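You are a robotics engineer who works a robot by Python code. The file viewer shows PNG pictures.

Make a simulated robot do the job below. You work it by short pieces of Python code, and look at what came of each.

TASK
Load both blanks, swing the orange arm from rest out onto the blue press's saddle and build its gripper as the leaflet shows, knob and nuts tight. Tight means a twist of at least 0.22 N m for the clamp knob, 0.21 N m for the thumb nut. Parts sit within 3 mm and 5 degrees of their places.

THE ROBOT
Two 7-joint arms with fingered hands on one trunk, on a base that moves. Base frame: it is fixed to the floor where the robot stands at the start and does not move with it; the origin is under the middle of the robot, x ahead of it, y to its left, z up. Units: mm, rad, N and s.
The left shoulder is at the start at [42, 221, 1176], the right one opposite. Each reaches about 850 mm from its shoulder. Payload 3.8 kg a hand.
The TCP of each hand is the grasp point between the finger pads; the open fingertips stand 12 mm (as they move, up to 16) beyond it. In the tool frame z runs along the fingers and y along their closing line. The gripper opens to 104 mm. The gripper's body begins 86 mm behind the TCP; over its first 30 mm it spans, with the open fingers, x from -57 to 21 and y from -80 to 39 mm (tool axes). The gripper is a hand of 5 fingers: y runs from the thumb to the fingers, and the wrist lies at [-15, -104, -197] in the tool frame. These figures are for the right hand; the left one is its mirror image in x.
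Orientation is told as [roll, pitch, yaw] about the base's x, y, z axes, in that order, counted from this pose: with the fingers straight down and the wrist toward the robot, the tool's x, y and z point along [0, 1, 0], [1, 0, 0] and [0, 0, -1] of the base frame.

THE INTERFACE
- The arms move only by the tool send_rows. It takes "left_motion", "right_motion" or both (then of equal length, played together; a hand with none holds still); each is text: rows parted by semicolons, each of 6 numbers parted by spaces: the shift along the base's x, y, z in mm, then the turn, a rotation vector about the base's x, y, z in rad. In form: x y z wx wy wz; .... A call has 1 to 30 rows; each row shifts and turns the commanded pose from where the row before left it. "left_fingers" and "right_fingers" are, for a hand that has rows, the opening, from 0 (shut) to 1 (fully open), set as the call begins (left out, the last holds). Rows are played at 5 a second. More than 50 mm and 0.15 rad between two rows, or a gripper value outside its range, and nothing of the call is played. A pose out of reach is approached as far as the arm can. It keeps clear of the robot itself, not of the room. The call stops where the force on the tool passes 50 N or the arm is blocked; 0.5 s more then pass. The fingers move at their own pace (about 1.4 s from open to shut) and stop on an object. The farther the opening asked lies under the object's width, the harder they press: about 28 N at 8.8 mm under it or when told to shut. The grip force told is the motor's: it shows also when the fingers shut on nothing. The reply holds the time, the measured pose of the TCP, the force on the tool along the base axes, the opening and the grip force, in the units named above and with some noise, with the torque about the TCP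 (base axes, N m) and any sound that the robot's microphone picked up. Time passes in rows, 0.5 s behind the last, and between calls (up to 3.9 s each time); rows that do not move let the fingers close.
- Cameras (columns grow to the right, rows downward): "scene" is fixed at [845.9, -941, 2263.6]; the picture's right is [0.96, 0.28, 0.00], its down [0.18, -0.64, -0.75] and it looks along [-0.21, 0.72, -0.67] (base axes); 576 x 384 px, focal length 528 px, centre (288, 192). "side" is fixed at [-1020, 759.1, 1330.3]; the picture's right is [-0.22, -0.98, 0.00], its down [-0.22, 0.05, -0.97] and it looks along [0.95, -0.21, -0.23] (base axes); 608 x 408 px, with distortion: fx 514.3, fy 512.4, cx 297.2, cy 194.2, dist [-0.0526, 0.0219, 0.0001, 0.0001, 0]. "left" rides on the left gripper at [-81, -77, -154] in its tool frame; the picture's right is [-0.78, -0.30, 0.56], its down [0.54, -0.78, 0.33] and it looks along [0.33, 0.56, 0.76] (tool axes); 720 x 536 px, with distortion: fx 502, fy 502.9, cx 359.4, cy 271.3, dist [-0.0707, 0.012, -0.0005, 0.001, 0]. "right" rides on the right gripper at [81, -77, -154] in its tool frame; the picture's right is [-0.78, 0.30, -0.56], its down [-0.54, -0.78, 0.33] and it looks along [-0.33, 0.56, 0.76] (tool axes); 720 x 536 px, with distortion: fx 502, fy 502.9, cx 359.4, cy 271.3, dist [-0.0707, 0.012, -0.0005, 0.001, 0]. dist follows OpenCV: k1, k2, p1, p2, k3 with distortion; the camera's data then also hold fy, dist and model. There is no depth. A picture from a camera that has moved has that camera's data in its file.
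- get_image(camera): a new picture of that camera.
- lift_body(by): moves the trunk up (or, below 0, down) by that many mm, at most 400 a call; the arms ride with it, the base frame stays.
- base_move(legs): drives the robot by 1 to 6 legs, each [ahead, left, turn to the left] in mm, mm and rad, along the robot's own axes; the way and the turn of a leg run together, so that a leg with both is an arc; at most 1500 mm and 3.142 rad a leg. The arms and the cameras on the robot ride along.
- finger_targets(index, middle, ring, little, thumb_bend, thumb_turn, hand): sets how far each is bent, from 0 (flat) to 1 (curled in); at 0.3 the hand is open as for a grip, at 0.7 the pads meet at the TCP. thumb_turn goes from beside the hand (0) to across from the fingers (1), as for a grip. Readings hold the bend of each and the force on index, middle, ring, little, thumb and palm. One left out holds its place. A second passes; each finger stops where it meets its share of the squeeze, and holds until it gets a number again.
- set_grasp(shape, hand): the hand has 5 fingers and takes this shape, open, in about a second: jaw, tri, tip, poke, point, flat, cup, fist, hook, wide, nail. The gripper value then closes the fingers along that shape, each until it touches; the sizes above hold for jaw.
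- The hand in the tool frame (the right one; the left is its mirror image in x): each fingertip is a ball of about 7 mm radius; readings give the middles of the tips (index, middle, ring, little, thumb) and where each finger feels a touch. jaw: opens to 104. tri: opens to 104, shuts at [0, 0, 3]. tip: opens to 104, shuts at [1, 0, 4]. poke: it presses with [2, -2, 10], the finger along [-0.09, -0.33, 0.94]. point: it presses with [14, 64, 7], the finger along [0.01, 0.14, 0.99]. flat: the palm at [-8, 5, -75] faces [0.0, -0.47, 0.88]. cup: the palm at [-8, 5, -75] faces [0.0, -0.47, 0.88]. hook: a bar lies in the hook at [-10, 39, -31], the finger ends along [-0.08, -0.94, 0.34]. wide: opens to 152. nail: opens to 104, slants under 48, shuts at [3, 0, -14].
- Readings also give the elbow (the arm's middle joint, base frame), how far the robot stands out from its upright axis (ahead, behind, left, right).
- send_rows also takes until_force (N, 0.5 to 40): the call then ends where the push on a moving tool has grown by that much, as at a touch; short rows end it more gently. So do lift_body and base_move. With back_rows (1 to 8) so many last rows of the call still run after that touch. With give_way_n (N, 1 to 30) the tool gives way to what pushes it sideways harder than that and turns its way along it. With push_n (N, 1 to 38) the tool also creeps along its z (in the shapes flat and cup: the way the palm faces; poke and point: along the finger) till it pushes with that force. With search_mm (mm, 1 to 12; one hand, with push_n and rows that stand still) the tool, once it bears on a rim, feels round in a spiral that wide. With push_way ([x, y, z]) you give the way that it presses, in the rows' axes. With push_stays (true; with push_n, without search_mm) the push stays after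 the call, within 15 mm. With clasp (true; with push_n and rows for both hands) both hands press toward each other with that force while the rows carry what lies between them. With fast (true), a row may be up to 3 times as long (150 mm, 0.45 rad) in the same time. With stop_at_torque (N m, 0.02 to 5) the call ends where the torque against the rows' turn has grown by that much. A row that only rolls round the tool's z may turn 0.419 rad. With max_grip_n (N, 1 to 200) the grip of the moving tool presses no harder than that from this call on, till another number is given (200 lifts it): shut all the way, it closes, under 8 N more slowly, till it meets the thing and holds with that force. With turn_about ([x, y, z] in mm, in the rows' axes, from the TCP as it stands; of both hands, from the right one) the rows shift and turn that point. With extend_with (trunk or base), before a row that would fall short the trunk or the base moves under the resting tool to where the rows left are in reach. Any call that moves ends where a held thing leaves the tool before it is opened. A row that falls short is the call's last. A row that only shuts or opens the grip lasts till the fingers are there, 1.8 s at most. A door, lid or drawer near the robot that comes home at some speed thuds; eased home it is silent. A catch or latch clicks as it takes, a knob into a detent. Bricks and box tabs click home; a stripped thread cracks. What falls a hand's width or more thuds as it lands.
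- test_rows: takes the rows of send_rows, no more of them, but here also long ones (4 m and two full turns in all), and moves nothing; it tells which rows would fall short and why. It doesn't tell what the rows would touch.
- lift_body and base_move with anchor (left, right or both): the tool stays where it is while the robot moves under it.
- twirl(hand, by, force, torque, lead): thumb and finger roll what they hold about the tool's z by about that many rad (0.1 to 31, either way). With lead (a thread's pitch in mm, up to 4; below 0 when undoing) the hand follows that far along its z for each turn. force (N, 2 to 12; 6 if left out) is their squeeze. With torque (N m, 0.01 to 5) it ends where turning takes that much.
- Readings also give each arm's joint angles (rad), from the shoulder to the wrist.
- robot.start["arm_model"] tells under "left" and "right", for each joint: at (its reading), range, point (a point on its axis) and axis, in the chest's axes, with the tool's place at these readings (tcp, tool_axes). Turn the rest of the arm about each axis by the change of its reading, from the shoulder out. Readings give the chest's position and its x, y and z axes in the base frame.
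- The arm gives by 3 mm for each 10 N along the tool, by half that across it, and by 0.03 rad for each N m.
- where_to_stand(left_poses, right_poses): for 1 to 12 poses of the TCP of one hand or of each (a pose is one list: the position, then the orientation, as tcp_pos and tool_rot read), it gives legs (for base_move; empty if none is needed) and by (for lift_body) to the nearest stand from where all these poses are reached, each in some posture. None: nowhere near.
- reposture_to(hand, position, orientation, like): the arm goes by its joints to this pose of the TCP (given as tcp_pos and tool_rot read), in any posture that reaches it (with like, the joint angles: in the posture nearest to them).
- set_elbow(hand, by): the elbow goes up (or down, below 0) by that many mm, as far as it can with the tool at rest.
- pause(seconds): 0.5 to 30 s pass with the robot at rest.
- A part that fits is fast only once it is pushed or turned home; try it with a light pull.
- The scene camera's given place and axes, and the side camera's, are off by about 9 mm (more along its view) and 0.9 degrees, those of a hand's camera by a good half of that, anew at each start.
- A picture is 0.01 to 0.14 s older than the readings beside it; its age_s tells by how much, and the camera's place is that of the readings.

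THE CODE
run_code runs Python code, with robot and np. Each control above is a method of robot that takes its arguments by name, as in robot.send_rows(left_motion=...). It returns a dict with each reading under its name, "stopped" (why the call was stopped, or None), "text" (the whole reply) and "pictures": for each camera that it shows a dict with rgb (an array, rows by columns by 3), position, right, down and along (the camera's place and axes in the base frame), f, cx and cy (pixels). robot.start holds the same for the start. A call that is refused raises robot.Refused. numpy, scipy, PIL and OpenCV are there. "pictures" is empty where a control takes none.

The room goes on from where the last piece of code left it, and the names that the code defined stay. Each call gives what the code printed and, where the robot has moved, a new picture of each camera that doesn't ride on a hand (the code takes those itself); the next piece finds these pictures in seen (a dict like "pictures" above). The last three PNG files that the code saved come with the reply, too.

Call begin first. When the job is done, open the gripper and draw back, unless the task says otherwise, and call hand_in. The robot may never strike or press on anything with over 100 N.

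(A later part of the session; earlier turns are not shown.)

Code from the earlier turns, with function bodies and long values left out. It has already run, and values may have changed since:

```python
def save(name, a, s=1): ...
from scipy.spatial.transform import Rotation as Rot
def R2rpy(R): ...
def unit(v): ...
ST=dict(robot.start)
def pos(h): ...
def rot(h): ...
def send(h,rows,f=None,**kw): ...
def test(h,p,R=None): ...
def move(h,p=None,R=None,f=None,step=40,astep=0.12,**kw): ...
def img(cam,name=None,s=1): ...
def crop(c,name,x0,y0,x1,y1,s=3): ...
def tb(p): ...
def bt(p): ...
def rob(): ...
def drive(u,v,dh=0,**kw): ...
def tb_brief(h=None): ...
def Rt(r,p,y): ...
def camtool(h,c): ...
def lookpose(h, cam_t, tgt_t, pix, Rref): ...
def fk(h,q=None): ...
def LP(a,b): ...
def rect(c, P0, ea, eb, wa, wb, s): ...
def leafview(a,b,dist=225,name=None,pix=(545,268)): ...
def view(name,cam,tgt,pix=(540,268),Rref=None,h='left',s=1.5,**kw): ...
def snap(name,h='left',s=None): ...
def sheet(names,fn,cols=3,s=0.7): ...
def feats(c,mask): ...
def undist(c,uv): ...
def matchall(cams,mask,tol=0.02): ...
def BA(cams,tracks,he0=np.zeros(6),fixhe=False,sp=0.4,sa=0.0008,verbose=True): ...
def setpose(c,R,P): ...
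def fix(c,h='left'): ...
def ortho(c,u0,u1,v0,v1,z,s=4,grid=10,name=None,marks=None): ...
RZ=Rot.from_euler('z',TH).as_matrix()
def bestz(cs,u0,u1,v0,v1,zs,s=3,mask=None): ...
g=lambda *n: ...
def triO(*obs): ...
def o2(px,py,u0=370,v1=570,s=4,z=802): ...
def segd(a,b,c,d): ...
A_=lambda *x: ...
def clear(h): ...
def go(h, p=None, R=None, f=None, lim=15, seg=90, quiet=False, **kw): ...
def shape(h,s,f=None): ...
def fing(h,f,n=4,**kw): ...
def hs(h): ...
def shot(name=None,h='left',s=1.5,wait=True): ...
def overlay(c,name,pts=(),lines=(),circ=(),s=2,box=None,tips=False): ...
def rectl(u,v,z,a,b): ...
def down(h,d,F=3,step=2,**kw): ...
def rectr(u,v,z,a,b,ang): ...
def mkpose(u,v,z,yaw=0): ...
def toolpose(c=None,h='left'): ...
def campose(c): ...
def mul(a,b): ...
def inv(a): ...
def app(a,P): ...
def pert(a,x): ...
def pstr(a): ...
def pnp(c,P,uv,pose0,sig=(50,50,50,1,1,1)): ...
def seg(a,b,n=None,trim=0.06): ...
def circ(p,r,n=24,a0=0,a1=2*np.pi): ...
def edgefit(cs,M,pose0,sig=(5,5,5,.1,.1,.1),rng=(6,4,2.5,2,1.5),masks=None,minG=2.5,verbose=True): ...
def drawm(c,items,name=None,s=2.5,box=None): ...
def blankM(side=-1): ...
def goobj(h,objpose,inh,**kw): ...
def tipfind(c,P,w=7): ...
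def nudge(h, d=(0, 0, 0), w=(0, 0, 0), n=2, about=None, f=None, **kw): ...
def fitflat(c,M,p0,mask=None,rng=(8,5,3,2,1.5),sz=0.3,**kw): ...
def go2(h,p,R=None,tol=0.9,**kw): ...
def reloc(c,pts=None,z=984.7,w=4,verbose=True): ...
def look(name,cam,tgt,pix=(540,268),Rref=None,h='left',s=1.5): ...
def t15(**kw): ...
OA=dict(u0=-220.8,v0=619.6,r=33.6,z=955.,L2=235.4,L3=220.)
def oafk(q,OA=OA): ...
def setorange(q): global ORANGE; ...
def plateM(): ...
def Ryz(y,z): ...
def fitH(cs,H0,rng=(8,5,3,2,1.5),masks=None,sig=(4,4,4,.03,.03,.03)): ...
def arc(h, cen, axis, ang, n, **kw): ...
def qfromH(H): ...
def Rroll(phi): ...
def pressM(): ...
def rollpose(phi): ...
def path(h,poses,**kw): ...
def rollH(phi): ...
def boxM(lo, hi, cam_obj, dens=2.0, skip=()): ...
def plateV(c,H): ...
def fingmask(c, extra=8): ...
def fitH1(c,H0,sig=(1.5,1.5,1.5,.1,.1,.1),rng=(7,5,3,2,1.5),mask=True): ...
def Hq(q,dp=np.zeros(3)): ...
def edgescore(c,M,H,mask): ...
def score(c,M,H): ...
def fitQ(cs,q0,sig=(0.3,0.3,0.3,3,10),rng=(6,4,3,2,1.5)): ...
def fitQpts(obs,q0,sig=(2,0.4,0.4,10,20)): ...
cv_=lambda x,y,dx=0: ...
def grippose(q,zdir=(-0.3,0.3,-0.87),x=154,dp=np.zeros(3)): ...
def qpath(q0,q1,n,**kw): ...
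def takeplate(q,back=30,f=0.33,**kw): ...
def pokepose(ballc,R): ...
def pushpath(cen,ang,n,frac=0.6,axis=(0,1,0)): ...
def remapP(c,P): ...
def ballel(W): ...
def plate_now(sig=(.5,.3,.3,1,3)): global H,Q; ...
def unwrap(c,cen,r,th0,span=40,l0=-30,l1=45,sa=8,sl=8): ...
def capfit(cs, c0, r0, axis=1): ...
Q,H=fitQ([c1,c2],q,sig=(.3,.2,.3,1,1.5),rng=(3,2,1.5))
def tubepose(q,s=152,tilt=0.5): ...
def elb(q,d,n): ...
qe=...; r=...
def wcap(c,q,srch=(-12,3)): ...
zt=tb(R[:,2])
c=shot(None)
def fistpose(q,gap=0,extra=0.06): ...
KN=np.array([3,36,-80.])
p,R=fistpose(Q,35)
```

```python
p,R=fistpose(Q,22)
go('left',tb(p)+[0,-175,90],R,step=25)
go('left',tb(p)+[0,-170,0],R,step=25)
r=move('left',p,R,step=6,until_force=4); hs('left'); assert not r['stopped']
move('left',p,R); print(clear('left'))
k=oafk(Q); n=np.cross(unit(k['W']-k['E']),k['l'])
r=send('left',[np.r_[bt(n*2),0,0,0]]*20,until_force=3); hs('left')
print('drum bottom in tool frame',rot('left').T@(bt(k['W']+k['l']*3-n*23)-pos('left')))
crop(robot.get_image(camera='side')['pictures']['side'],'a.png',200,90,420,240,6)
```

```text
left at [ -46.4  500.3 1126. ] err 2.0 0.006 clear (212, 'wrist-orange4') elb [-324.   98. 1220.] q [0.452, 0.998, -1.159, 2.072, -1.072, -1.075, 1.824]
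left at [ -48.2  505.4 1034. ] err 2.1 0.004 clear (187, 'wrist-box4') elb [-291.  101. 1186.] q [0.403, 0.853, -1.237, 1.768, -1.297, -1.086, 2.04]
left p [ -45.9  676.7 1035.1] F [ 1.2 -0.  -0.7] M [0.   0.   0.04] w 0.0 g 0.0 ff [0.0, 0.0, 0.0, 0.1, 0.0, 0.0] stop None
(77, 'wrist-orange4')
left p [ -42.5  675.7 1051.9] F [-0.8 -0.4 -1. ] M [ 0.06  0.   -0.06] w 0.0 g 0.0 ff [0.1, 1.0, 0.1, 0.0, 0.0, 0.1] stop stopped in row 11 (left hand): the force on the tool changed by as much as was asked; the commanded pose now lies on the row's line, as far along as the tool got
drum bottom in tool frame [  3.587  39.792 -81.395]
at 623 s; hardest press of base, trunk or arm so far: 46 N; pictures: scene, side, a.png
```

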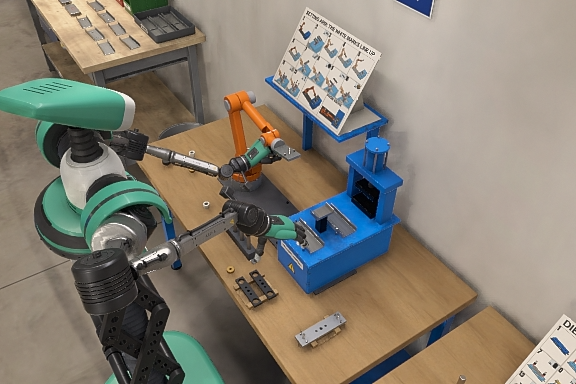

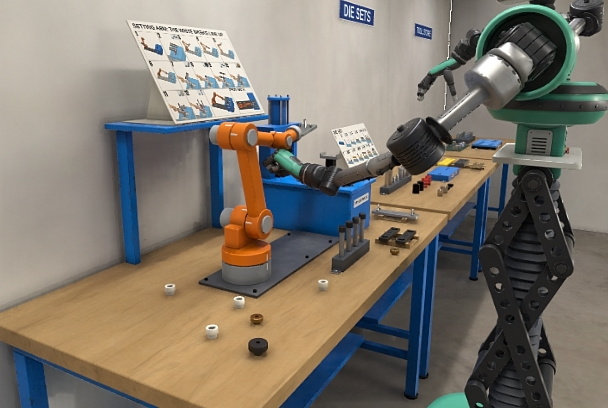

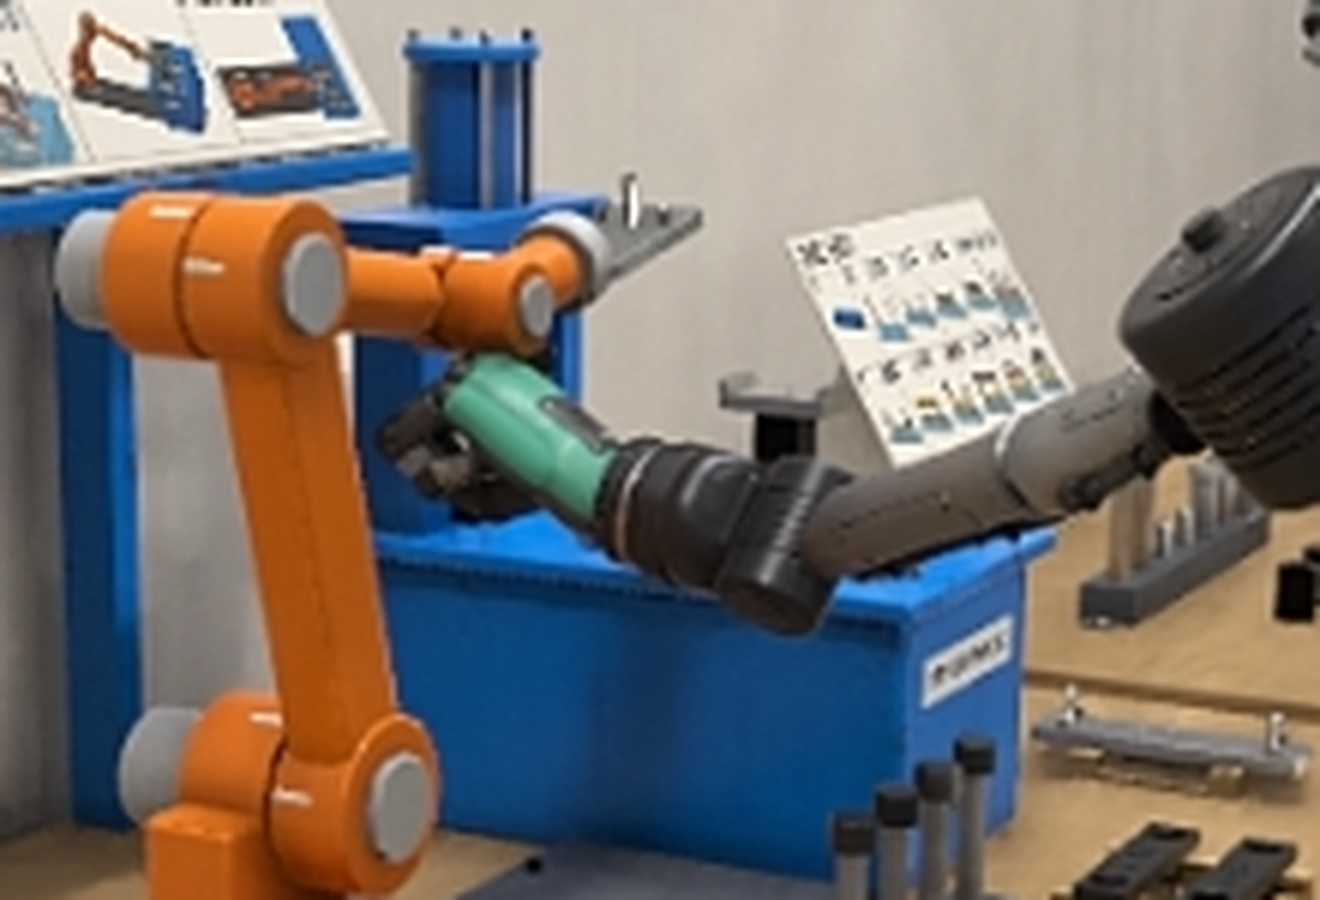

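```python
KN=rot('left').T@(bt(k['W']+k['l']*3-n*23)-pos('left'))
E=oafk(Q)['E']
def drumang():
    b=tb(pos('left')+rot('left')@KN)-E; r_=np.hypot(b[0],b[2]); return np.degrees(np.arctan2(b[2],b[0])+np.arcsin(23/r_)),np.sqrt(r_*r_-23*23),b[1]
def liftstep(deg,nrow=3,gain=0.25):
    an,rad,lat=drumang(); an=np.radians(an); d=np.array([np.cos(an),0,np.sin(an)]); n=np.array([-d[2],0,d[0]])
    F=tb(ST['left_force']); corr=np.array([0,1,0])*np.clip(F[1]*gain,-2,2)+d*np.clip((F@d)*gain,-2,2)
    r=send('left',[np.r_[bt(corr)/nrow,bt([0,-np.radians(deg)/nrow,0])]]*nrow,turn_about=[float(x) for x in bt(E)-pos('left')])
    F=tb(ST['left_force']); print('ang %.2f rad %.1f lat %.1f'%drumang(),'Fn %.1f Fd %.1f Fv %.1f'%(F@n,F@d,F[1]),ST['left_finger forces'],r['stopped']); return r
for i in range(12):
    r=liftstep(1.0)
    if r['stopped'] or np.linalg.norm(ST['left_force'])>40: break
```

```text
ang -8.87 rad 219.7 lat 3.0 Fn -9.4 Fd 1.0 Fv -0.5 [0.0, 9.4, 0.1, 0.0, 0.1, 0.1] None
ang -8.78 rad 218.7 lat 3.8 Fn -17.4 Fd -0.1 Fv 0.3 [0.1, 17.5, 0.1, 0.1, 0.0, 0.1] None
ang -8.72 rad 217.6 lat 2.4 Fn -20.8 Fd 0.1 Fv -1.1 [0.0, 20.0, 0.0, 0.0, 0.0, 0.1] None
ang -7.58 rad 218.3 lat 3.5 Fn -21.0 Fd 1.0 Fv -0.2 [0.1, 20.7, 0.0, 0.0, 0.0, 0.0] None
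ang -6.65 rad 218.3 lat 3.2 Fn -20.9 Fd -1.7 Fv 0.5 [0.0, 20.8, 0.0, 0.1, 0.0, 0.0] None
ang -5.48 rad 217.6 lat 3.0 Fn -21.9 Fd 0.3 Fv 1.1 [0.0, 21.0, 0.0, 0.0, 0.0, 0.0] None
ang -4.25 rad 218.0 lat 1.7 Fn -20.8 Fd -1.2 Fv 1.6 [0.0, 20.3, 0.0, 0.0, 0.0, 0.0] None
ang -2.98 rad 219.1 lat 3.2 Fn -22.3 Fd -0.9 Fv -2.4 [0.0, 21.2, 0.0, 0.1, 0.0, 0.1] None
ang -1.81 rad 217.8 lat 3.4 Fn -22.3 Fd -2.1 Fv -0.6 [0.1, 21.4, 0.0, 0.0, 0.0, 0.1] None
ang -1.08 rad 218.2 lat 2.9 Fn -22.2 Fd -1.1 Fv -2.4 [0.1, 21.1, 0.0, 0.0, 0.1, 0.0] None
ang 0.21 rad 219.3 lat 3.4 Fn -21.2 Fd -1.0 Fv -0.2 [0.1, 20.9, 0.1, 0.0, 0.1, 0.0] None
ang 1.13 rad 218.7 lat 2.0 Fn -22.0 Fd -0.5 Fv -0.5 [0.1, 20.9, 0.0, 0.0, 0.0, 0.0] None
at 635 s; hardest press of base, trunk or arm so far: 46 N; pictures: scene, side
```

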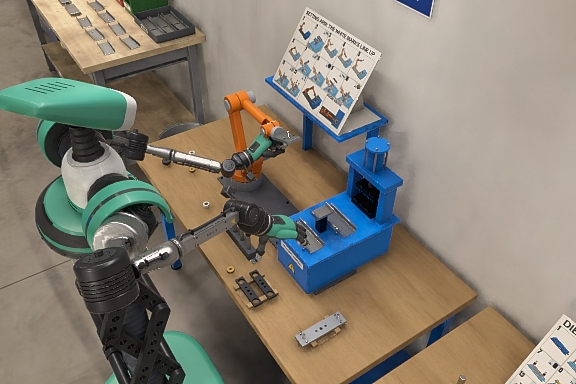

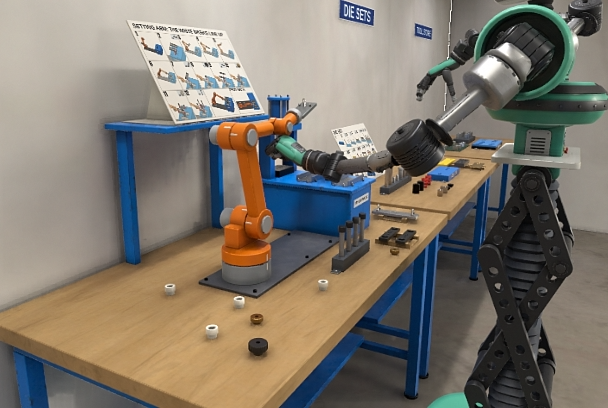

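```python
for i in range(14):
    rem=27.0-drumang()[0]
    if rem<0.5: break
    r=liftstep(min(2.5,rem),4)
    assert not r['stopped'] and np.linalg.norm(ST['left_force'])<35
an=drumang()[0]; Q[2]=np.radians(an)-Q[1]; setorange(Q); k=oafk(Q); n=np.cross(unit(k['W']-k['E']),k['l'])
r=send('left',[np.r_[bt(-n*5),0,0,0]]*6); hs('left')
Pfist=(tb(pos('left')),rot('left'))
go('left',tb(pos('left'))+[0,-190,0],step=20)
```

```text
ang 3.47 rad 217.5 lat 3.2 Fn -21.3 Fd 2.3 Fv 2.0 [0.0, 20.8, 0.1, 0.0, 0.0, 0.1] None
ang 6.30 rad 217.9 lat 2.8 Fn -21.5 Fd 0.3 Fv -1.0 [0.1, 21.1, 0.1, 0.0, 0.1, 0.1] None
ang 9.07 rad 218.3 lat 3.3 Fn -22.0 Fd -0.8 Fv 1.2 [0.0, 20.9, 0.0, 0.1, 0.0, 0.0] None
ang 11.26 rad 218.9 lat 2.8 Fn -21.5 Fd -0.1 Fv -0.9 [0.0, 20.8, 0.0, 0.0, 0.1, 0.0] None
ang 13.94 rad 217.8 lat 3.2 Fn -20.5 Fd -1.3 Fv -0.4 [0.1, 21.0, 0.0, 0.0, 0.1, 0.0] None
ang 16.33 rad 217.9 lat 3.5 Fn -19.6 Fd -2.7 Fv -2.6 [0.0, 19.9, 0.0, 0.1, 0.1, 0.0] None
ang 18.65 rad 217.4 lat 3.0 Fn -21.8 Fd -1.9 Fv 2.4 [0.1, 20.9, 0.0, 0.1, 0.0, 0.1] None
ang 20.87 rad 217.7 lat 3.2 Fn -20.5 Fd -0.2 Fv -0.8 [0.0, 20.2, 0.0, 0.0, 0.0, 0.1] None
ang 23.51 rad 217.6 lat 2.4 Fn -20.6 Fd -1.1 Fv -0.6 [0.0, 20.7, 0.0, 0.0, 0.0, 0.1] None
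ang 26.26 rad 216.6 lat 2.9 Fn -20.3 Fd -2.9 Fv 0.5 [0.0, 20.6, 0.0, 0.0, 0.1, 0.0] None
ang 26.91 rad 217.3 lat 2.9 Fn -21.5 Fd -1.5 Fv 1.1 [0.1, 20.6, 0.0, 0.1, 0.1, 0.0] None
left p [   5.1  674.6 1178.4] F [-0.2 -0.4 -0.5] M [0.   0.04 0.02] w 0.0 g 0.1 ff [0.0, 0.0, 0.0, 0.0, 0.0, 0.1] stop None
left at [   7.2  482.7 1179.9] err 3.2 0.002 clear (248, 'wrist-orange4') elb [-287.   90. 1178.] q [0.316, 0.822, -0.977, 2.197, -0.988, -1.173, 2.138]
at 653 s; hardest press of base, trunk or arm so far: 46 N; pictures: scene, side
```

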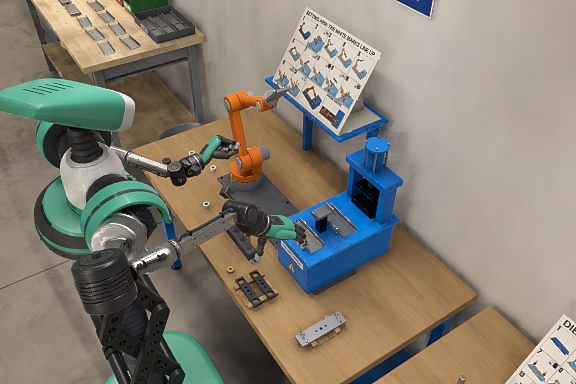

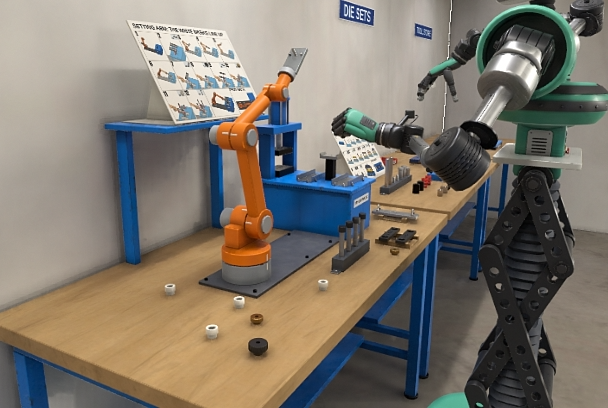

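```python
go('left',[-100,430,1250],Rt(-0.3,-0.9,0.15),step=25,quiet=True)
ca=look('s3',[-150,260,1300],[-130,600,1240],pix=(560,268),Rref=Rt(-0.3,-1.0,0.3),s=None); ca['tips']=ST['left_fingertips']
def circM(r,n=48):
    t=np.linspace(0,2*np.pi,n,endpoint=False); return np.c_[r*np.cos(t),0*t,r*np.sin(t),-np.sin(t),0*t,np.cos(t)]
def caps(c,q,which='SEW',rng=(8,5,3,2,1.5)):
    k=oafk(q); out={}; it=[]
    for nm,r_,l in (('S',24,-45.5),('E',20,-47.5),('W',14,-24)):
        if nm in which:
            po=edgefit(c,circM(r_),(np.eye(3),k[nm]+k['l']*l),sig=(6,0.05,6,1e-4,1e-4,1e-4),rng=rng,verbose=False); out[nm]=po[1]; it.append((circM(r_),po))
    print({a:b.round(1) for a,b in out.items()})
    for a,b in ('SE','EW'):
        if a in out and b in out:
            d=out[b]-out[a]; print(a+b,'elev %.2f len %.1f'%(np.degrees(np.arctan2(d[2],d[0])),np.hypot(d[0],d[2])))
    return out,it
o,it=caps(ca,Q,'EW'); drawm(ca,it+[(plateV(ca,Hq(Q)),Hq(Q))],'a.png',s=2);
```

```text
left at [ -72.8  443.7 1230.4] err 36.2 0.109 clear (255, 'wrist-orange2') elb [-375.   44. 1326.] q [0.283, 1.431, -0.794, 2.513, -0.649, -1.019, 2.084]
s3 tcp [-218.  434. 1263.] [-0.305 -0.951  0.204]
left at [-218.9  432.7 1264. ] err 2.0 0.008 clear (244, 'wrist-orange2') elb [-360.  -16. 1492.] q [0.368, 2.066, -0.942, 2.429, -0.935, -0.873, 2.786]
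{'E': array([-251.6,  572.1, 1183.4]), 'W': array([ -56.1,  595.6, 1279.6])}
EW elev 26.22 len 217.9
at 658 s; hardest press of base, trunk or arm so far: 46 N; pictures: scene, side, a.png
```

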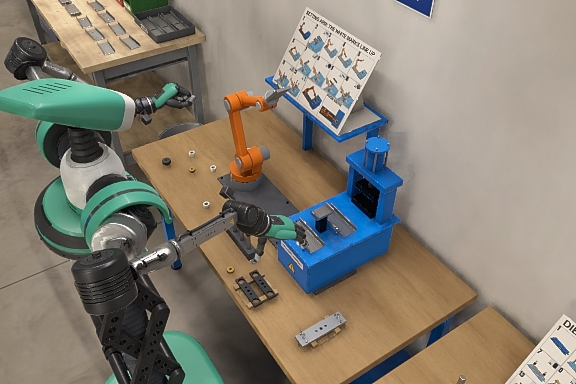

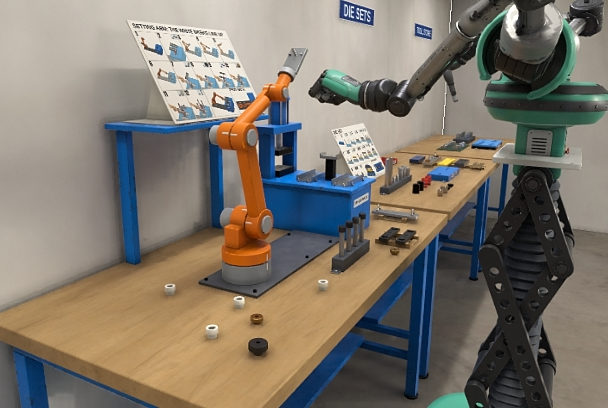

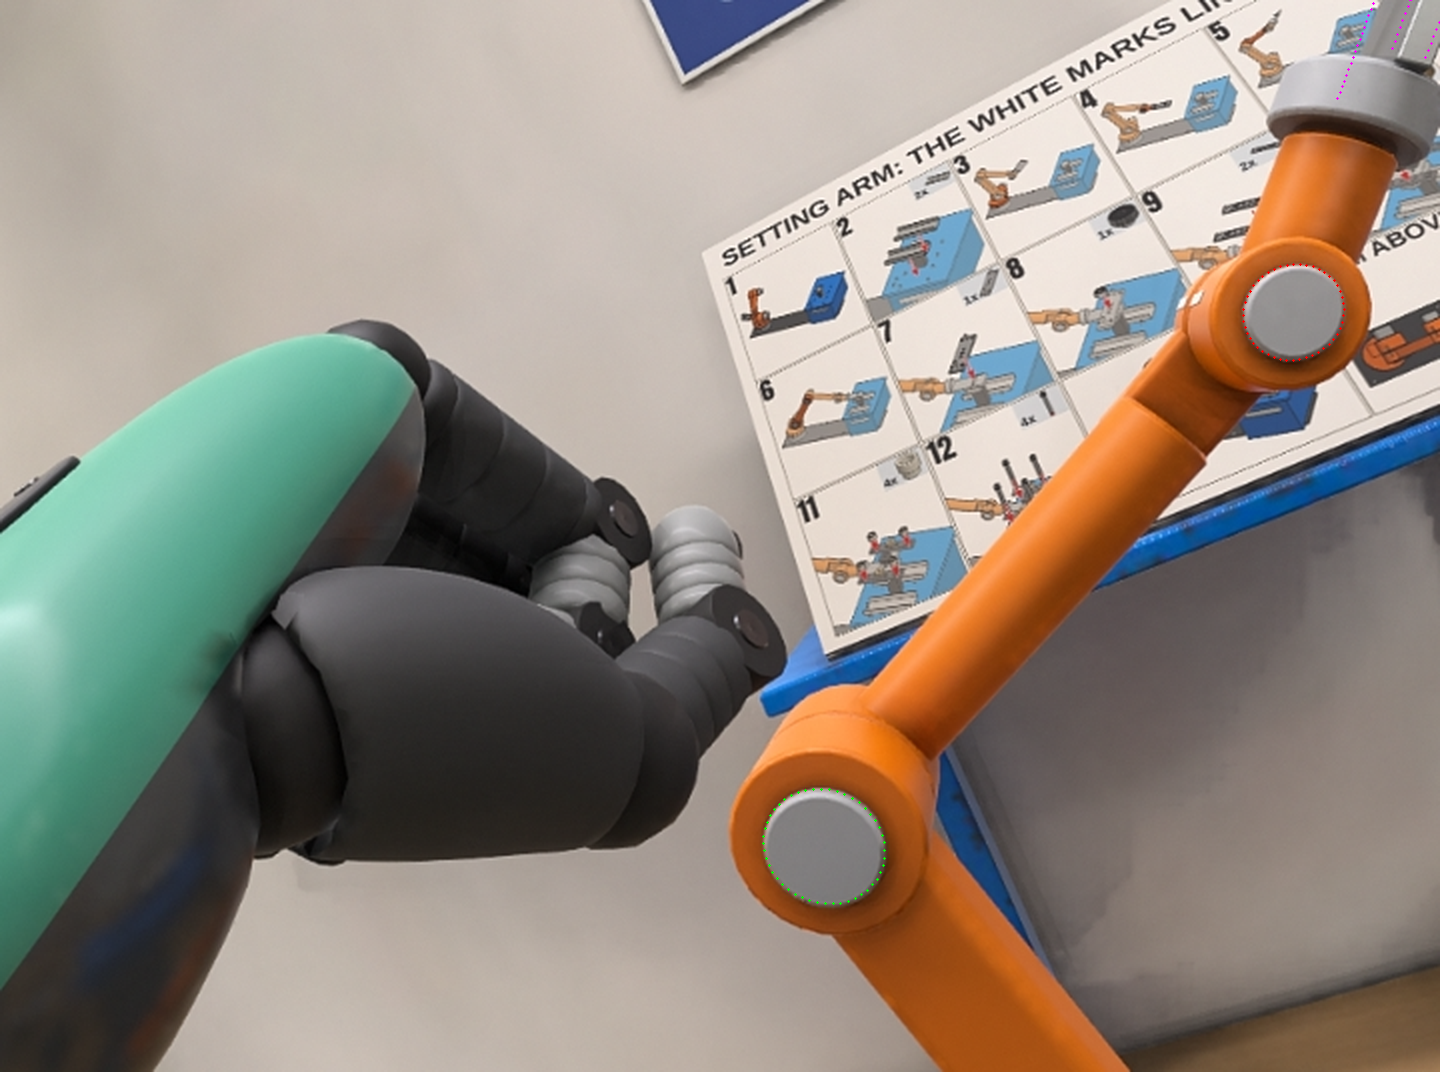

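```python
go('left',Pfist[0]+[0,-190,0],Pfist[1],step=25)
r=move('left',bt(Pfist[0]),Pfist[1],step=8,until_force=4); assert not r['stopped']
move('left',bt(Pfist[0]),Pfist[1])
r=send('left',[np.r_[bt(n*2),0,0,0]]*20,until_force=3); hs('left'); print(drumang())
for i in range(12):
    rem=30.25-drumang()[0]
    if rem<0.15: break
    r=liftstep(min(1.0,rem) if np.linalg.norm(ST['left_force'])>17 else 1.0,3)
    assert not r['stopped'] and np.linalg.norm(ST['left_force'])<35
Q[2]=np.radians(29.8)-Q[1]; setorange(Q); k=oafk(Q); n=np.cross(unit(k['W']-k['E']),k['l'])
r=send('left',[np.r_[bt(-n*5),0,0,0]]*6); hs('left')
Pfist=(tb(pos('left')),rot('left'))
go('left',tb(pos('left'))+[0,-190,0],step=20)
go('left',[-200,430,1264],Rt(-0.3,-0.95,0.2),step=25,quiet=True)
ca=look('s3',[-150,260,1300],[-130,600,1240],pix=(560,268),Rref=Rt(-0.3,-1.0,0.3),s=None); ca['tips']=ST['left_fingertips']
o,it=caps(ca,Q,'EW'); d=o['W']-E; print(np.degrees(np.arctan2(d[2],d[0])))
p,R=lookpose('left',[-440,480,1400],[-285,620,1195],(560,268),Rt(0,-0.3,-0.4)); print(tb(p),R2rpy(RZ.T@R),test('left',p,R))
```

```text
left at [   4.1  484.1 1180.9] err 2.8 0.003 clear (248, 'wrist-orange4') elb [-292.   93. 1183.] q [0.333, 0.841, -0.997, 2.201, -0.981, -1.185, 2.157]
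left p [  -6.7  675.4 1199.1] F [-0.1 -0.3 -0.4] M [ 0.05 -0.04  0.02] w 0.0 g 0.0 ff [0.0, 1.0, 0.0, 0.1, 0.1, 0.0] stop stopped in row 15 (left hand): the force on the tool changed by as much as was asked; the commanded pose now lies on the row's line, as far along as the tool got
(np.float64(26.67777474261246), np.float64(216.3392147305873), np.float64(2.264132205501255))
ang 27.03 rad 215.4 lat 2.7 Fn -6.2 Fd -1.6 Fv -1.7 [0.0, 6.0, 0.0, 0.0, 0.0, 0.0] None
ang 26.97 rad 215.2 lat 3.7 Fn -14.8 Fd -2.5 Fv -1.4 [0.1, 15.4, 0.1, 0.0, 0.1, 0.0] None
ang 26.92 rad 215.9 lat 1.4 Fn -17.8 Fd -2.0 Fv -0.5 [0.1, 18.8, 0.0, 0.1, 0.0, 0.0] None
ang 27.77 rad 214.9 lat 2.3 Fn -19.5 Fd -1.2 Fv -0.5 [0.1, 20.5, 0.0, 0.0, 0.0, 0.1] None
ang 28.32 rad 216.1 lat 2.1 Fn -20.3 Fd -2.2 Fv 2.4 [0.0, 20.2, 0.0, 0.0, 0.0, 0.1] None
ang 29.55 rad 216.0 lat 2.4 Fn -20.0 Fd -0.4 Fv 0.5 [0.1, 20.4, 0.1, 0.0, 0.0, 0.0] None
ang 30.19 rad 214.4 lat 3.0 Fn -20.0 Fd -0.4 Fv -0.2 [0.0, 20.4, 0.0, 0.0, 0.1, 0.0] None
left p [   2.9  675.5 1201. ] F [-0.4 -0.5 -0.7] M [ 0.01 -0.    0.02] w 0.0 g 0.2 ff [0.0, 0.1, 0.0, 0.0, 0.1, 0.1] stop None
left at [   3.   488.5 1199.9] err 3.2 0.003 clear (241, 'wrist-orange4') elb [-291.   94. 1184.] q [0.333, 0.841, -0.942, 2.236, -0.918, -1.178, 2.206]
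s3 tcp [-218.  434. 1263.] [-0.305 -0.951  0.204]
left at [-218.5  434.1 1263.6] err 1.0 0.003 clear (243, 'wrist-orange2') elb [-356.  -11. 1500.] q [0.314, 2.08, -0.895, 2.429, -0.922, -0.895, 2.8]
{'E': array([-254. ,  572.1, 1181.9]), 'W': array([ -63.9,  595.6, 1289.7])}
EW elev 29.55 len 218.6
29.650975013619384
[-408.281  610.965 1265.657] [-0.254 -0.338 -0.537] left hand would fall short: row 4 (row 4: the arm is stretched; short by 32.0 mm and 0.105 rad; no clear posture reaches the last pose from here; it does with the base 71.0 mm ahead and 71.0 to the left; it does with the tool turned by [0.471, 0.157, 0.175] rad about the base axes; with extend_with the robot looks for a place from which the rows are in reach)
left fingertips at the last pose, as now bent (base frame): [[68.0, 730.0, 1319.0], [63.0, 744.0, 1314.0], [56.0, 758.0, 1314.0], [51.0, 770.0, 1314.0], [107.0, 718.0, 1294.0]]
at 690 s; hardest press of base, trunk or arm so far: 46 N; pictures: scene, side
```

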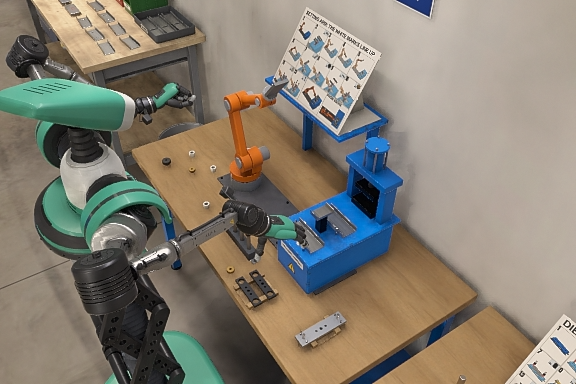

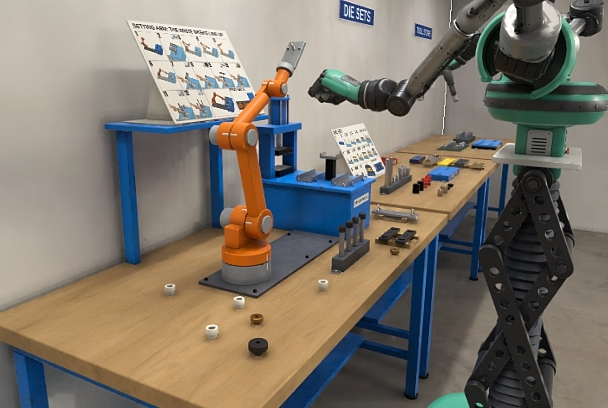

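```python
go('left',[-220,400,1300],Rt(-0.2,-0.6,0.0),step=25,quiet=True)
drive(0,30)
p,R=lookpose('left',[-460,470,1400],[-285,620,1195],(560,268),Rt(0,-0.3,-0.4)); print(test('left',p,R))
go('left',tb(p),R,step=25)
c=shot('b'); c['tips']=ST['left_fingertips']
save('a.png',np.hstack([unwrap(c,E,r_,162,20,l0=-45,l1=45) for r_ in (33,35)]))
```

```text
drive (array([ 6.332, 28.056]), np.float64(0.0006613311487756457)) None
every row is in reach
left fingertips at the last pose, as now bent (base frame): [[52.0, 732.0, 1322.0], [48.0, 746.0, 1317.0], [41.0, 760.0, 1316.0], [36.0, 772.0, 1317.0], [92.0, 719.0, 1300.0]]
left at [-421.1  601.9 1269.6] err 2.3 0.005 clear (257, 'wrist-orange2') elb [-462.  191. 1332.] q [1.134, 1.073, -0.714, 0.979, -1.103, 1.26, 2.372]
view angle 134.7 [(40.1, 147.49, 7.9), (10.1, 171.61, 6.5), (-14.1, 172.16, 6.6)]
view angle 134.7 [(39.4, 147.15, 7.4), (8.4, 168.79, 5.9), (-15.4, 169.28, 5.9)]
at 698 s; hardest press of base, trunk or arm so far: 46 N; pictures: scene, side, b.png, a.png
```

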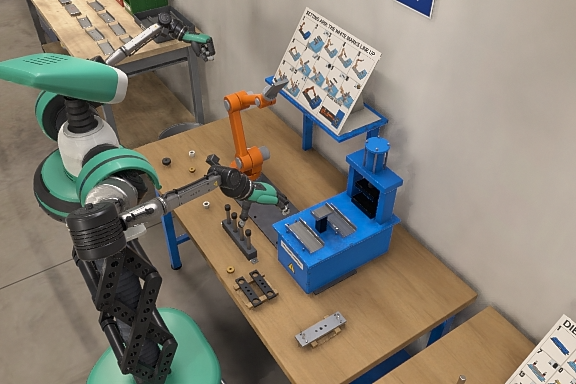

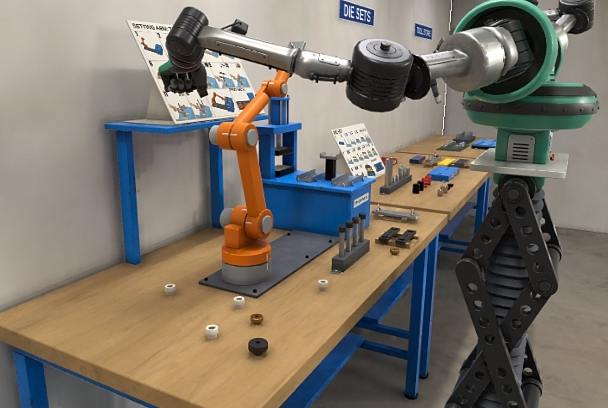

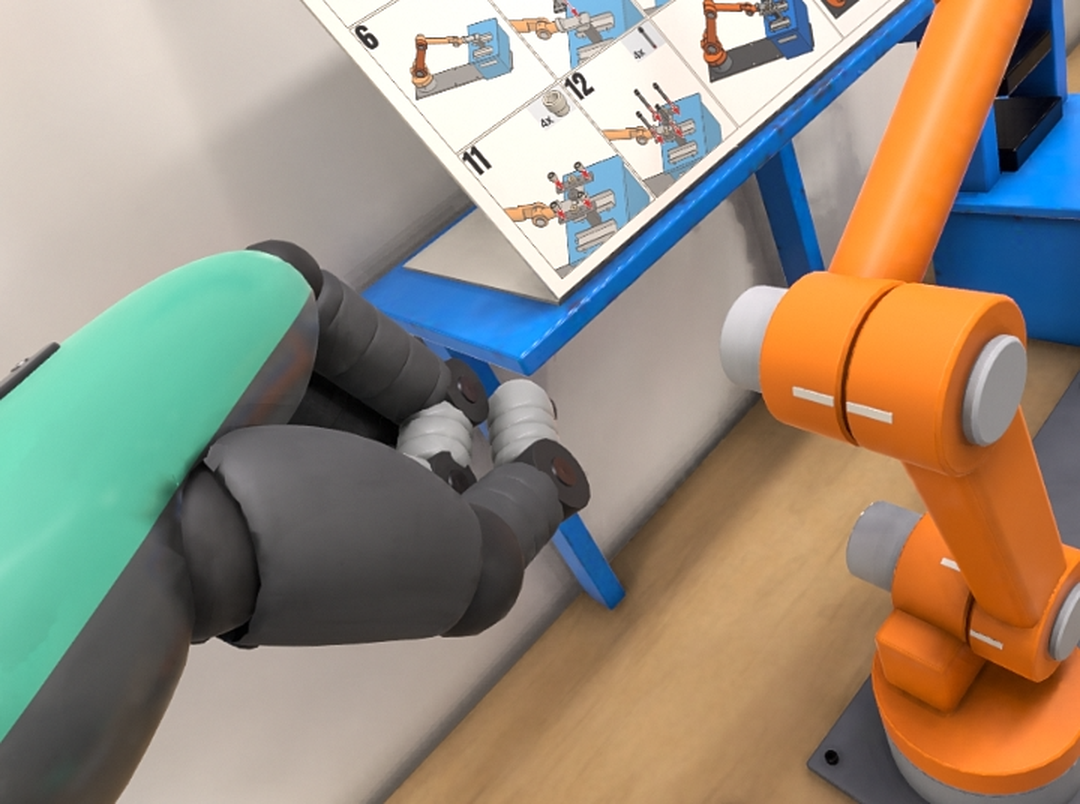

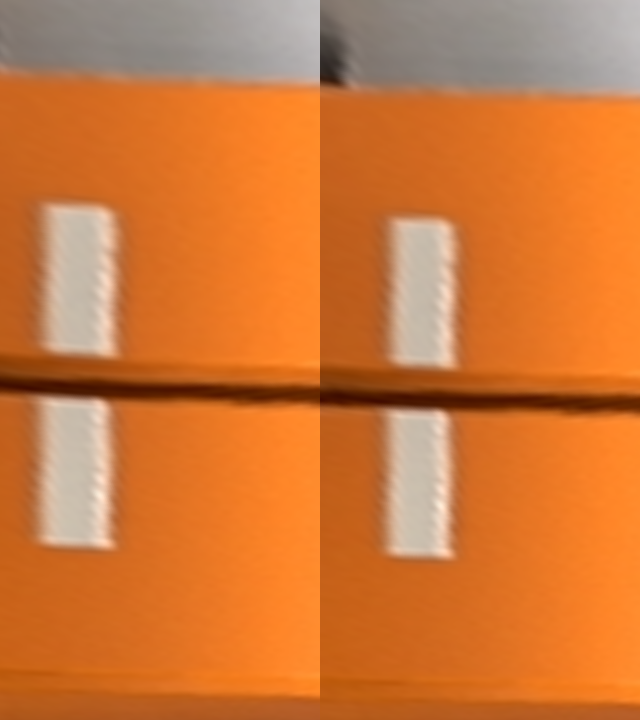

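```python
PALM=np.array([8,5,-75.]); S_=oafk(Q)['S']
def palmpose(sh,gap=0):
    p=np.array([np.sin(sh),0,-np.cos(sh)]); f=np.array([0,1.,0]); e=S_+OA['L2']*np.array([np.cos(sh),0,np.sin(sh)])
    R=Ryz(0.883*f-0.47*p,0.47*f+0.883*p); return bt(e-p*(35+gap)+f*-22)-R@PALM,R
p,R=palmpose(Q[1],55); print(tb(p),R2rpy(RZ.T@R))
pre=tb(p)+[-10,-120,40]
go('left',[-400,500,1290],step=25,quiet=True)
print(test('left',bt(pre),R))
go('left',pre,R,step=25,astep=0.1)
shape('left','flat'); print(ST['left_fingertips'])
print([tb(p+R@np.array(t)).round() for t in ST['left_fingertips']])
```

```text
[-275.483  628.426 1184.498] [-1.798  0.119  0.476]
every row is in reach
left fingertips at the last pose, as now bent (base frame): [[61.0, 580.0, 1217.0], [64.0, 575.0, 1202.0], [62.0, 572.0, 1186.0], [61.0, 570.0, 1174.0], [101.0, 596.0, 1237.0]]
left at [-285.6  508.6 1224.9] err 0.4 0.008 clear (156, 'wrist-orange2') elb [-507.   68. 1356.] q [0.571, 1.55, -1.176, 1.969, 1.415, 0.656, 1.695]
[[-11.3, 90.5, -19.4], [11.0, 103.6, -17.6], [32.3, 92.7, -18.2], [52.8, 68.6, -27.8], [-43.3, 56.2, -48.6]]
[array([-336.,  699., 1180.]), array([-335.,  712., 1158.]), array([-325.,  702., 1138.]), array([-317.,  676., 1119.]), array([-353.,  655., 1209.])]
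at 708 s; hardest press of base, trunk or arm so far: 46 N; pictures: scene, side
```

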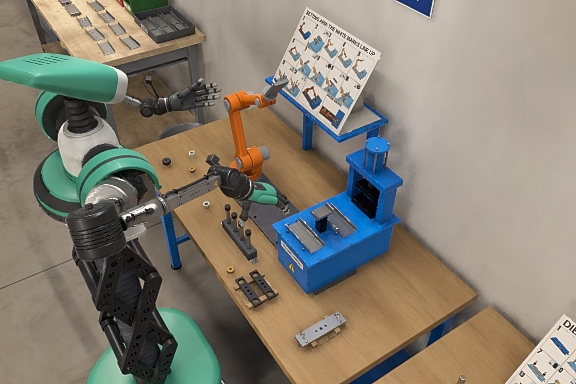

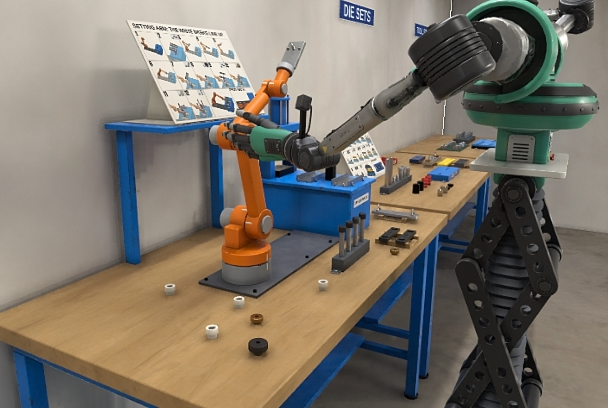

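```python
r=move('left',p,R,step=8,until_force=4); assert not r['stopped']
sh=Q[1]; pd=np.array([np.sin(sh),0,-np.cos(sh)])
r=send('left',[np.r_[bt(pd*3),0,0,0]]*25,until_force=3); hs('left'); print(ST.get('left_touch'))
print('drum back in tool',rot('left').T@(bt(E-pd*35+[0,-22,0])-pos('left')))
def shang():
    b=tb(pos('left')+rot('left')@PALM)-S_; r_=np.hypot(b[0],b[2]); return np.degrees(np.arctan2(b[2],b[0])-np.arcsin(35/r_)),np.sqrt(r_*r_-35*35),b[1]
def shstep(deg,nrow=3,gain=0.25,**kw):
    an=np.radians(shang()[0]); d=np.array([np.cos(an),0,np.sin(an)]); n=np.array([d[2],0,-d[0]])
    F=tb(ST['left_force']); corr=np.array([0,1,0])*np.clip(F[1]*gain,-2,2)+d*np.clip((F@d)*gain,-2,2)
    r=send('left',[np.r_[bt(corr)/nrow,bt([0,np.radians(deg)/nrow,0])]]*nrow,turn_about=[float(x) for x in bt(S_)-pos('left')],**kw)
    F=tb(ST['left_force']); print('ang %.2f rad %.1f lat %.1f'%shang(),'Fn %.1f Fd %.1f Fv %.1f'%(F@n,F@d,F[1]),ST['left_finger forces'],ST['left_joint angles'][5],r['stopped']); return r
for i in range(10):
    r=shstep(1.0)
    if r['stopped'] or np.linalg.norm(ST['left_force'])>38: break
```

```text
left p [-222.6  628.  1200.8] F [-2.3  0.2  2.1] M [-0.12  0.15 -0.06] w 95.6 g 0.0 ff [0.1, 0.0, 0.1, 0.0, 3.1, 0.1] stop stopped in row 20 (left hand): the force on the tool changed by as much as was asked; the commanded pose now lies on the row's line, as far along as the tool got
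[None, None, None, None, [-6.7, -15.0, -79.8]]
drum back in tool [ 10.877   4.939 -75.066]
ang 104.67 rad 242.6 lat -22.9 Fn -5.8 Fd 1.8 Fv -0.2 [0.1, 0.0, 0.0, 0.0, 6.3, 0.0] 0.375 None
ang 104.45 rad 244.2 lat -23.4 Fn -9.1 Fd 2.9 Fv 0.8 [0.1, 0.0, 0.4, 0.0, 9.3, 0.0] 0.363 None
ang 103.83 rad 245.8 lat -22.5 Fn -12.7 Fd 4.8 Fv -1.3 [0.0, 0.4, 0.0, 0.0, 10.5, 2.5] 0.344 None
ang 103.68 rad 248.6 lat -23.0 Fn -16.4 Fd 2.5 Fv -1.8 [0.1, 0.0, 0.0, 0.0, 7.4, 8.4] 0.328 None
ang 102.42 rad 247.8 lat -24.0 Fn -17.5 Fd 2.5 Fv -2.3 [0.0, 0.0, 0.0, 0.0, 7.3, 12.0] 0.3 None
ang 101.66 rad 248.6 lat -24.3 Fn -16.0 Fd 2.2 Fv 0.4 [0.0, 0.0, 0.1, 0.0, 5.4, 12.0] 0.281 None
ang 100.84 rad 247.8 lat -23.6 Fn -16.8 Fd 1.3 Fv -0.6 [0.0, 0.1, 0.1, 0.1, 3.3, 14.2] 0.265 None
ang 98.80 rad 248.7 lat -23.7 Fn -17.0 Fd 0.1 Fv 0.7 [0.1, 0.0, 0.0, 0.1, 5.2, 14.8] 0.23 None
ang 97.66 rad 249.9 lat -23.6 Fn -15.4 Fd -0.7 Fv -0.0 [0.1, 0.1, 0.0, 0.0, 2.1, 14.4] 0.211 None
ang 96.67 rad 248.8 lat -23.1 Fn -16.0 Fd 0.5 Fv -0.2 [0.0, 0.0, 0.1, 0.1, 1.8, 15.1] 0.19 None
at 728 s; hardest press of base, trunk or arm so far: 46 N; pictures: scene, side
```

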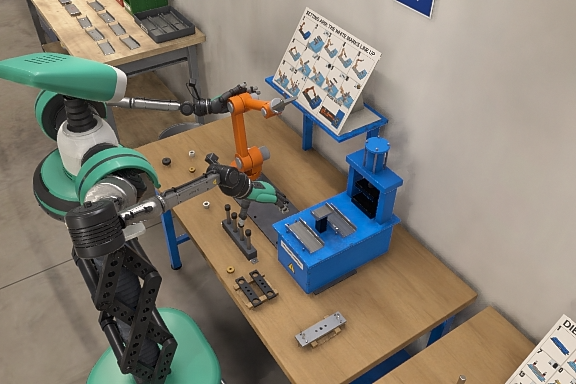

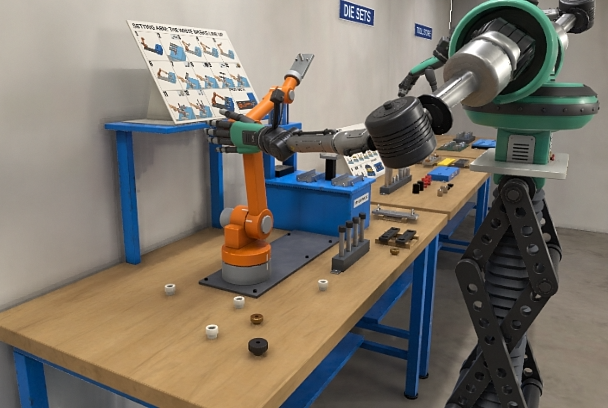

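```python
for i in range(20):
    rem=shang()[0]-60.5
    if rem<0.5: break
    r=shstep(min(2.5,rem),4)
    assert not r['stopped'] and np.linalg.norm(ST['left_force'])<28
an=np.radians(shang()[0]); pd=np.array([np.sin(an),0,-np.cos(an)])
r=send('left',[np.r_[bt(-pd*5),0,0,0]]*8); hs('left')
Ppalm=(tb(pos('left')),rot('left'))
Q[2]=np.radians(-75.3); Q[1]=an; setorange(Q)
```

```text
ang 94.41 rad 250.0 lat -22.4 Fn -16.1 Fd -1.2 Fv -4.0 [0.0, 0.0, 0.0, 0.1, 1.9, 14.3] 0.188 None
ang 92.56 rad 250.1 lat -24.7 Fn -16.0 Fd -0.9 Fv 2.9 [0.0, 0.0, 0.0, 0.1, 0.9, 14.3] 0.209 None
ang 90.04 rad 250.6 lat -24.6 Fn -14.3 Fd 1.0 Fv -2.7 [0.1, 0.0, 0.0, 0.0, 1.3, 14.8] 0.246 None
ang 87.52 rad 249.6 lat -24.0 Fn -15.0 Fd 0.7 Fv 0.5 [0.0, 0.1, 0.0, 0.0, 1.1, 14.5] 0.276 None
ang 85.06 rad 249.9 lat -23.4 Fn -14.6 Fd 1.6 Fv -0.3 [0.1, 0.1, 0.0, 0.1, 1.3, 13.6] 0.319 None
ang 82.21 rad 250.3 lat -24.0 Fn -13.3 Fd 0.2 Fv -0.6 [0.0, 0.0, 0.1, 0.0, 1.7, 13.2] 0.351 None
ang 79.70 rad 249.8 lat -21.7 Fn -14.1 Fd 1.9 Fv -1.6 [0.0, 0.1, 0.1, 0.1, 1.1, 12.8] 0.386 None
ang 77.17 rad 249.6 lat -23.9 Fn -13.3 Fd -1.7 Fv 0.6 [0.0, 0.0, 0.1, 0.0, 0.4, 12.1] 0.412 None
ang 74.53 rad 250.7 lat -22.7 Fn -13.3 Fd 0.3 Fv -0.1 [0.1, 0.1, 0.0, 0.0, 0.9, 12.5] 0.442 None
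ang 71.60 rad 250.1 lat -22.3 Fn -11.8 Fd -1.8 Fv -0.5 [0.0, 0.1, 0.2, 0.0, 0.0, 10.9] 0.476 None
ang 69.29 rad 250.4 lat -24.2 Fn -11.6 Fd -0.4 Fv 2.3 [0.1, 0.0, 0.1, 0.0, 0.1, 11.4] 0.51 None
ang 66.90 rad 251.0 lat -22.7 Fn -11.3 Fd -0.8 Fv 0.8 [0.0, 0.1, 0.2, 0.1, 0.1, 11.1] 0.543 None
ang 64.26 rad 250.4 lat -23.6 Fn -10.6 Fd 0.3 Fv 0.9 [0.1, 0.0, 0.2, 0.0, 0.0, 10.6] 0.572 None
ang 61.58 rad 250.2 lat -22.5 Fn -10.6 Fd -0.3 Fv -1.2 [0.0, 0.0, 0.1, 0.1, 0.0, 10.2] 0.604 None
ang 60.31 rad 250.6 lat -24.5 Fn -11.1 Fd -1.9 Fv -1.6 [0.0, 0.0, 0.1, 0.0, 0.0, 10.4] 0.621 None
left p [ -66.1  625.6 1175.2] F [ 0.4  1.3 -0.5] M [0.01 0.02 0.01] w 95.6 g 0.1 ff [0.1, 0.0, 0.0, 0.0, 0.1, 0.1] stop None
at 749 s; hardest press of base, trunk or arm so far: 46 N; pictures: scene, side
```

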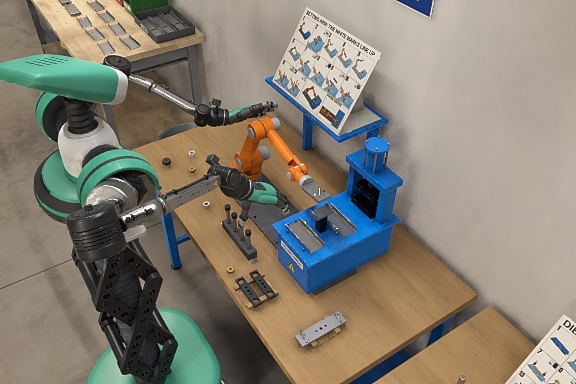

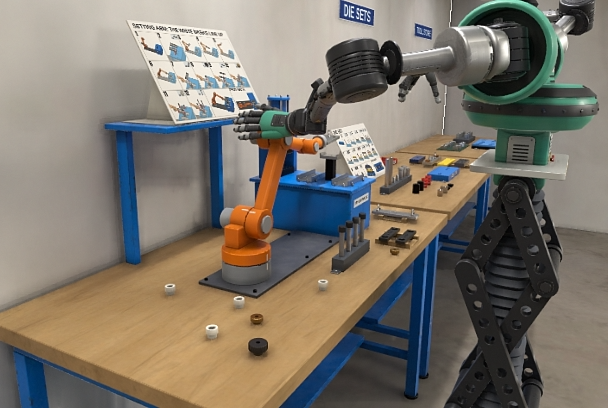

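```python
shape('right','fist')
rv=[([420,450,1250],(0,0,0)),([430,560,1230],(0,0.1,0.0)),([440,520,1200],(0.2,0,0.5)),([470,560,1190],(0.3,0,0.9)),([420,420,1160],(0,-0.3,0.3)),([380,400,1130],(0,0.1,0.4)),([440,380,1100],(-0.1,0.1,-0.2)),([430,590,1210],(0,0.2,0.2))]
for i,(p_,o) in enumerate(rv):
    go('right',p_,Rt(*o),step=30); snap('r%d'%i,'right')
sheet(['r%d'%i for i in range(8)],'a.png',4,0.65)
```

```text
right at [ 419.6  450.9 1252.3] err 2.5 0.004 clear (323, 'wrist-orange4') elb [ 509.   24. 1448.] q [0.522, 1.862, -0.443, 2.03, 1.599, -0.937, 0.4]
right at [ 431.4  560.5 1228.9] err 1.8 0.003 clear (252, 'cam-orange4') elb [ 470.  178. 1298.] q [0.871, 1.03, -0.412, 1.504, 1.066, -1.504, 0.15]
right at [ 440.5  519.7 1199.7] err 0.6 0.006 clear (269, 'wrist-orange4') elb [ 480.  147. 1285.] q [0.648, 1.087, -0.202, 1.363, 1.553, -1.471, -0.466]
right at [ 467.6  556.2 1192. ] err 4.9 0.046 clear (243, 'wrist-box2') elb [ 404.  271. 1370.] q [1.422, 0.707, -0.532, 0.262, 1.326, -1.778, -1.203]
right at [ 419.3  417.9 1161.7] err 2.8 0.004 clear (312, 'wrist-orange4') elb [ 442.  -26. 1186.] q [-0.426, 0.737, 0.745, 2.145, 1.285, -1.152, -0.351]
right at [ 379.2  400.4 1129.5] err 1.0 0.003 clear (261, 'wrist-orange4') elb [ 487.   19. 1241.] q [-0.347, 1.056, 0.489, 2.128, 1.258, -1.351, -0.115]
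right at [ 441.2  380.6 1100.9] err 1.6 0.003 clear (263, 'cam-orange4') elb [ 471.  -14. 1223.] q [-0.49, 0.937, 0.564, 2.217, 0.801, -1.407, 0.387]
right at [ 429.6  590.7 1209.5] err 1.0 0.008 clear (213, 'wrist-box2') elb [ 431.  227. 1296.] q [1.033, 0.833, -0.443, 1.197, 1.007, -1.588, -0.178]
at 777 s; hardest press of base, trunk or arm so far: 46 N; pictures: scene, side, a.png
```

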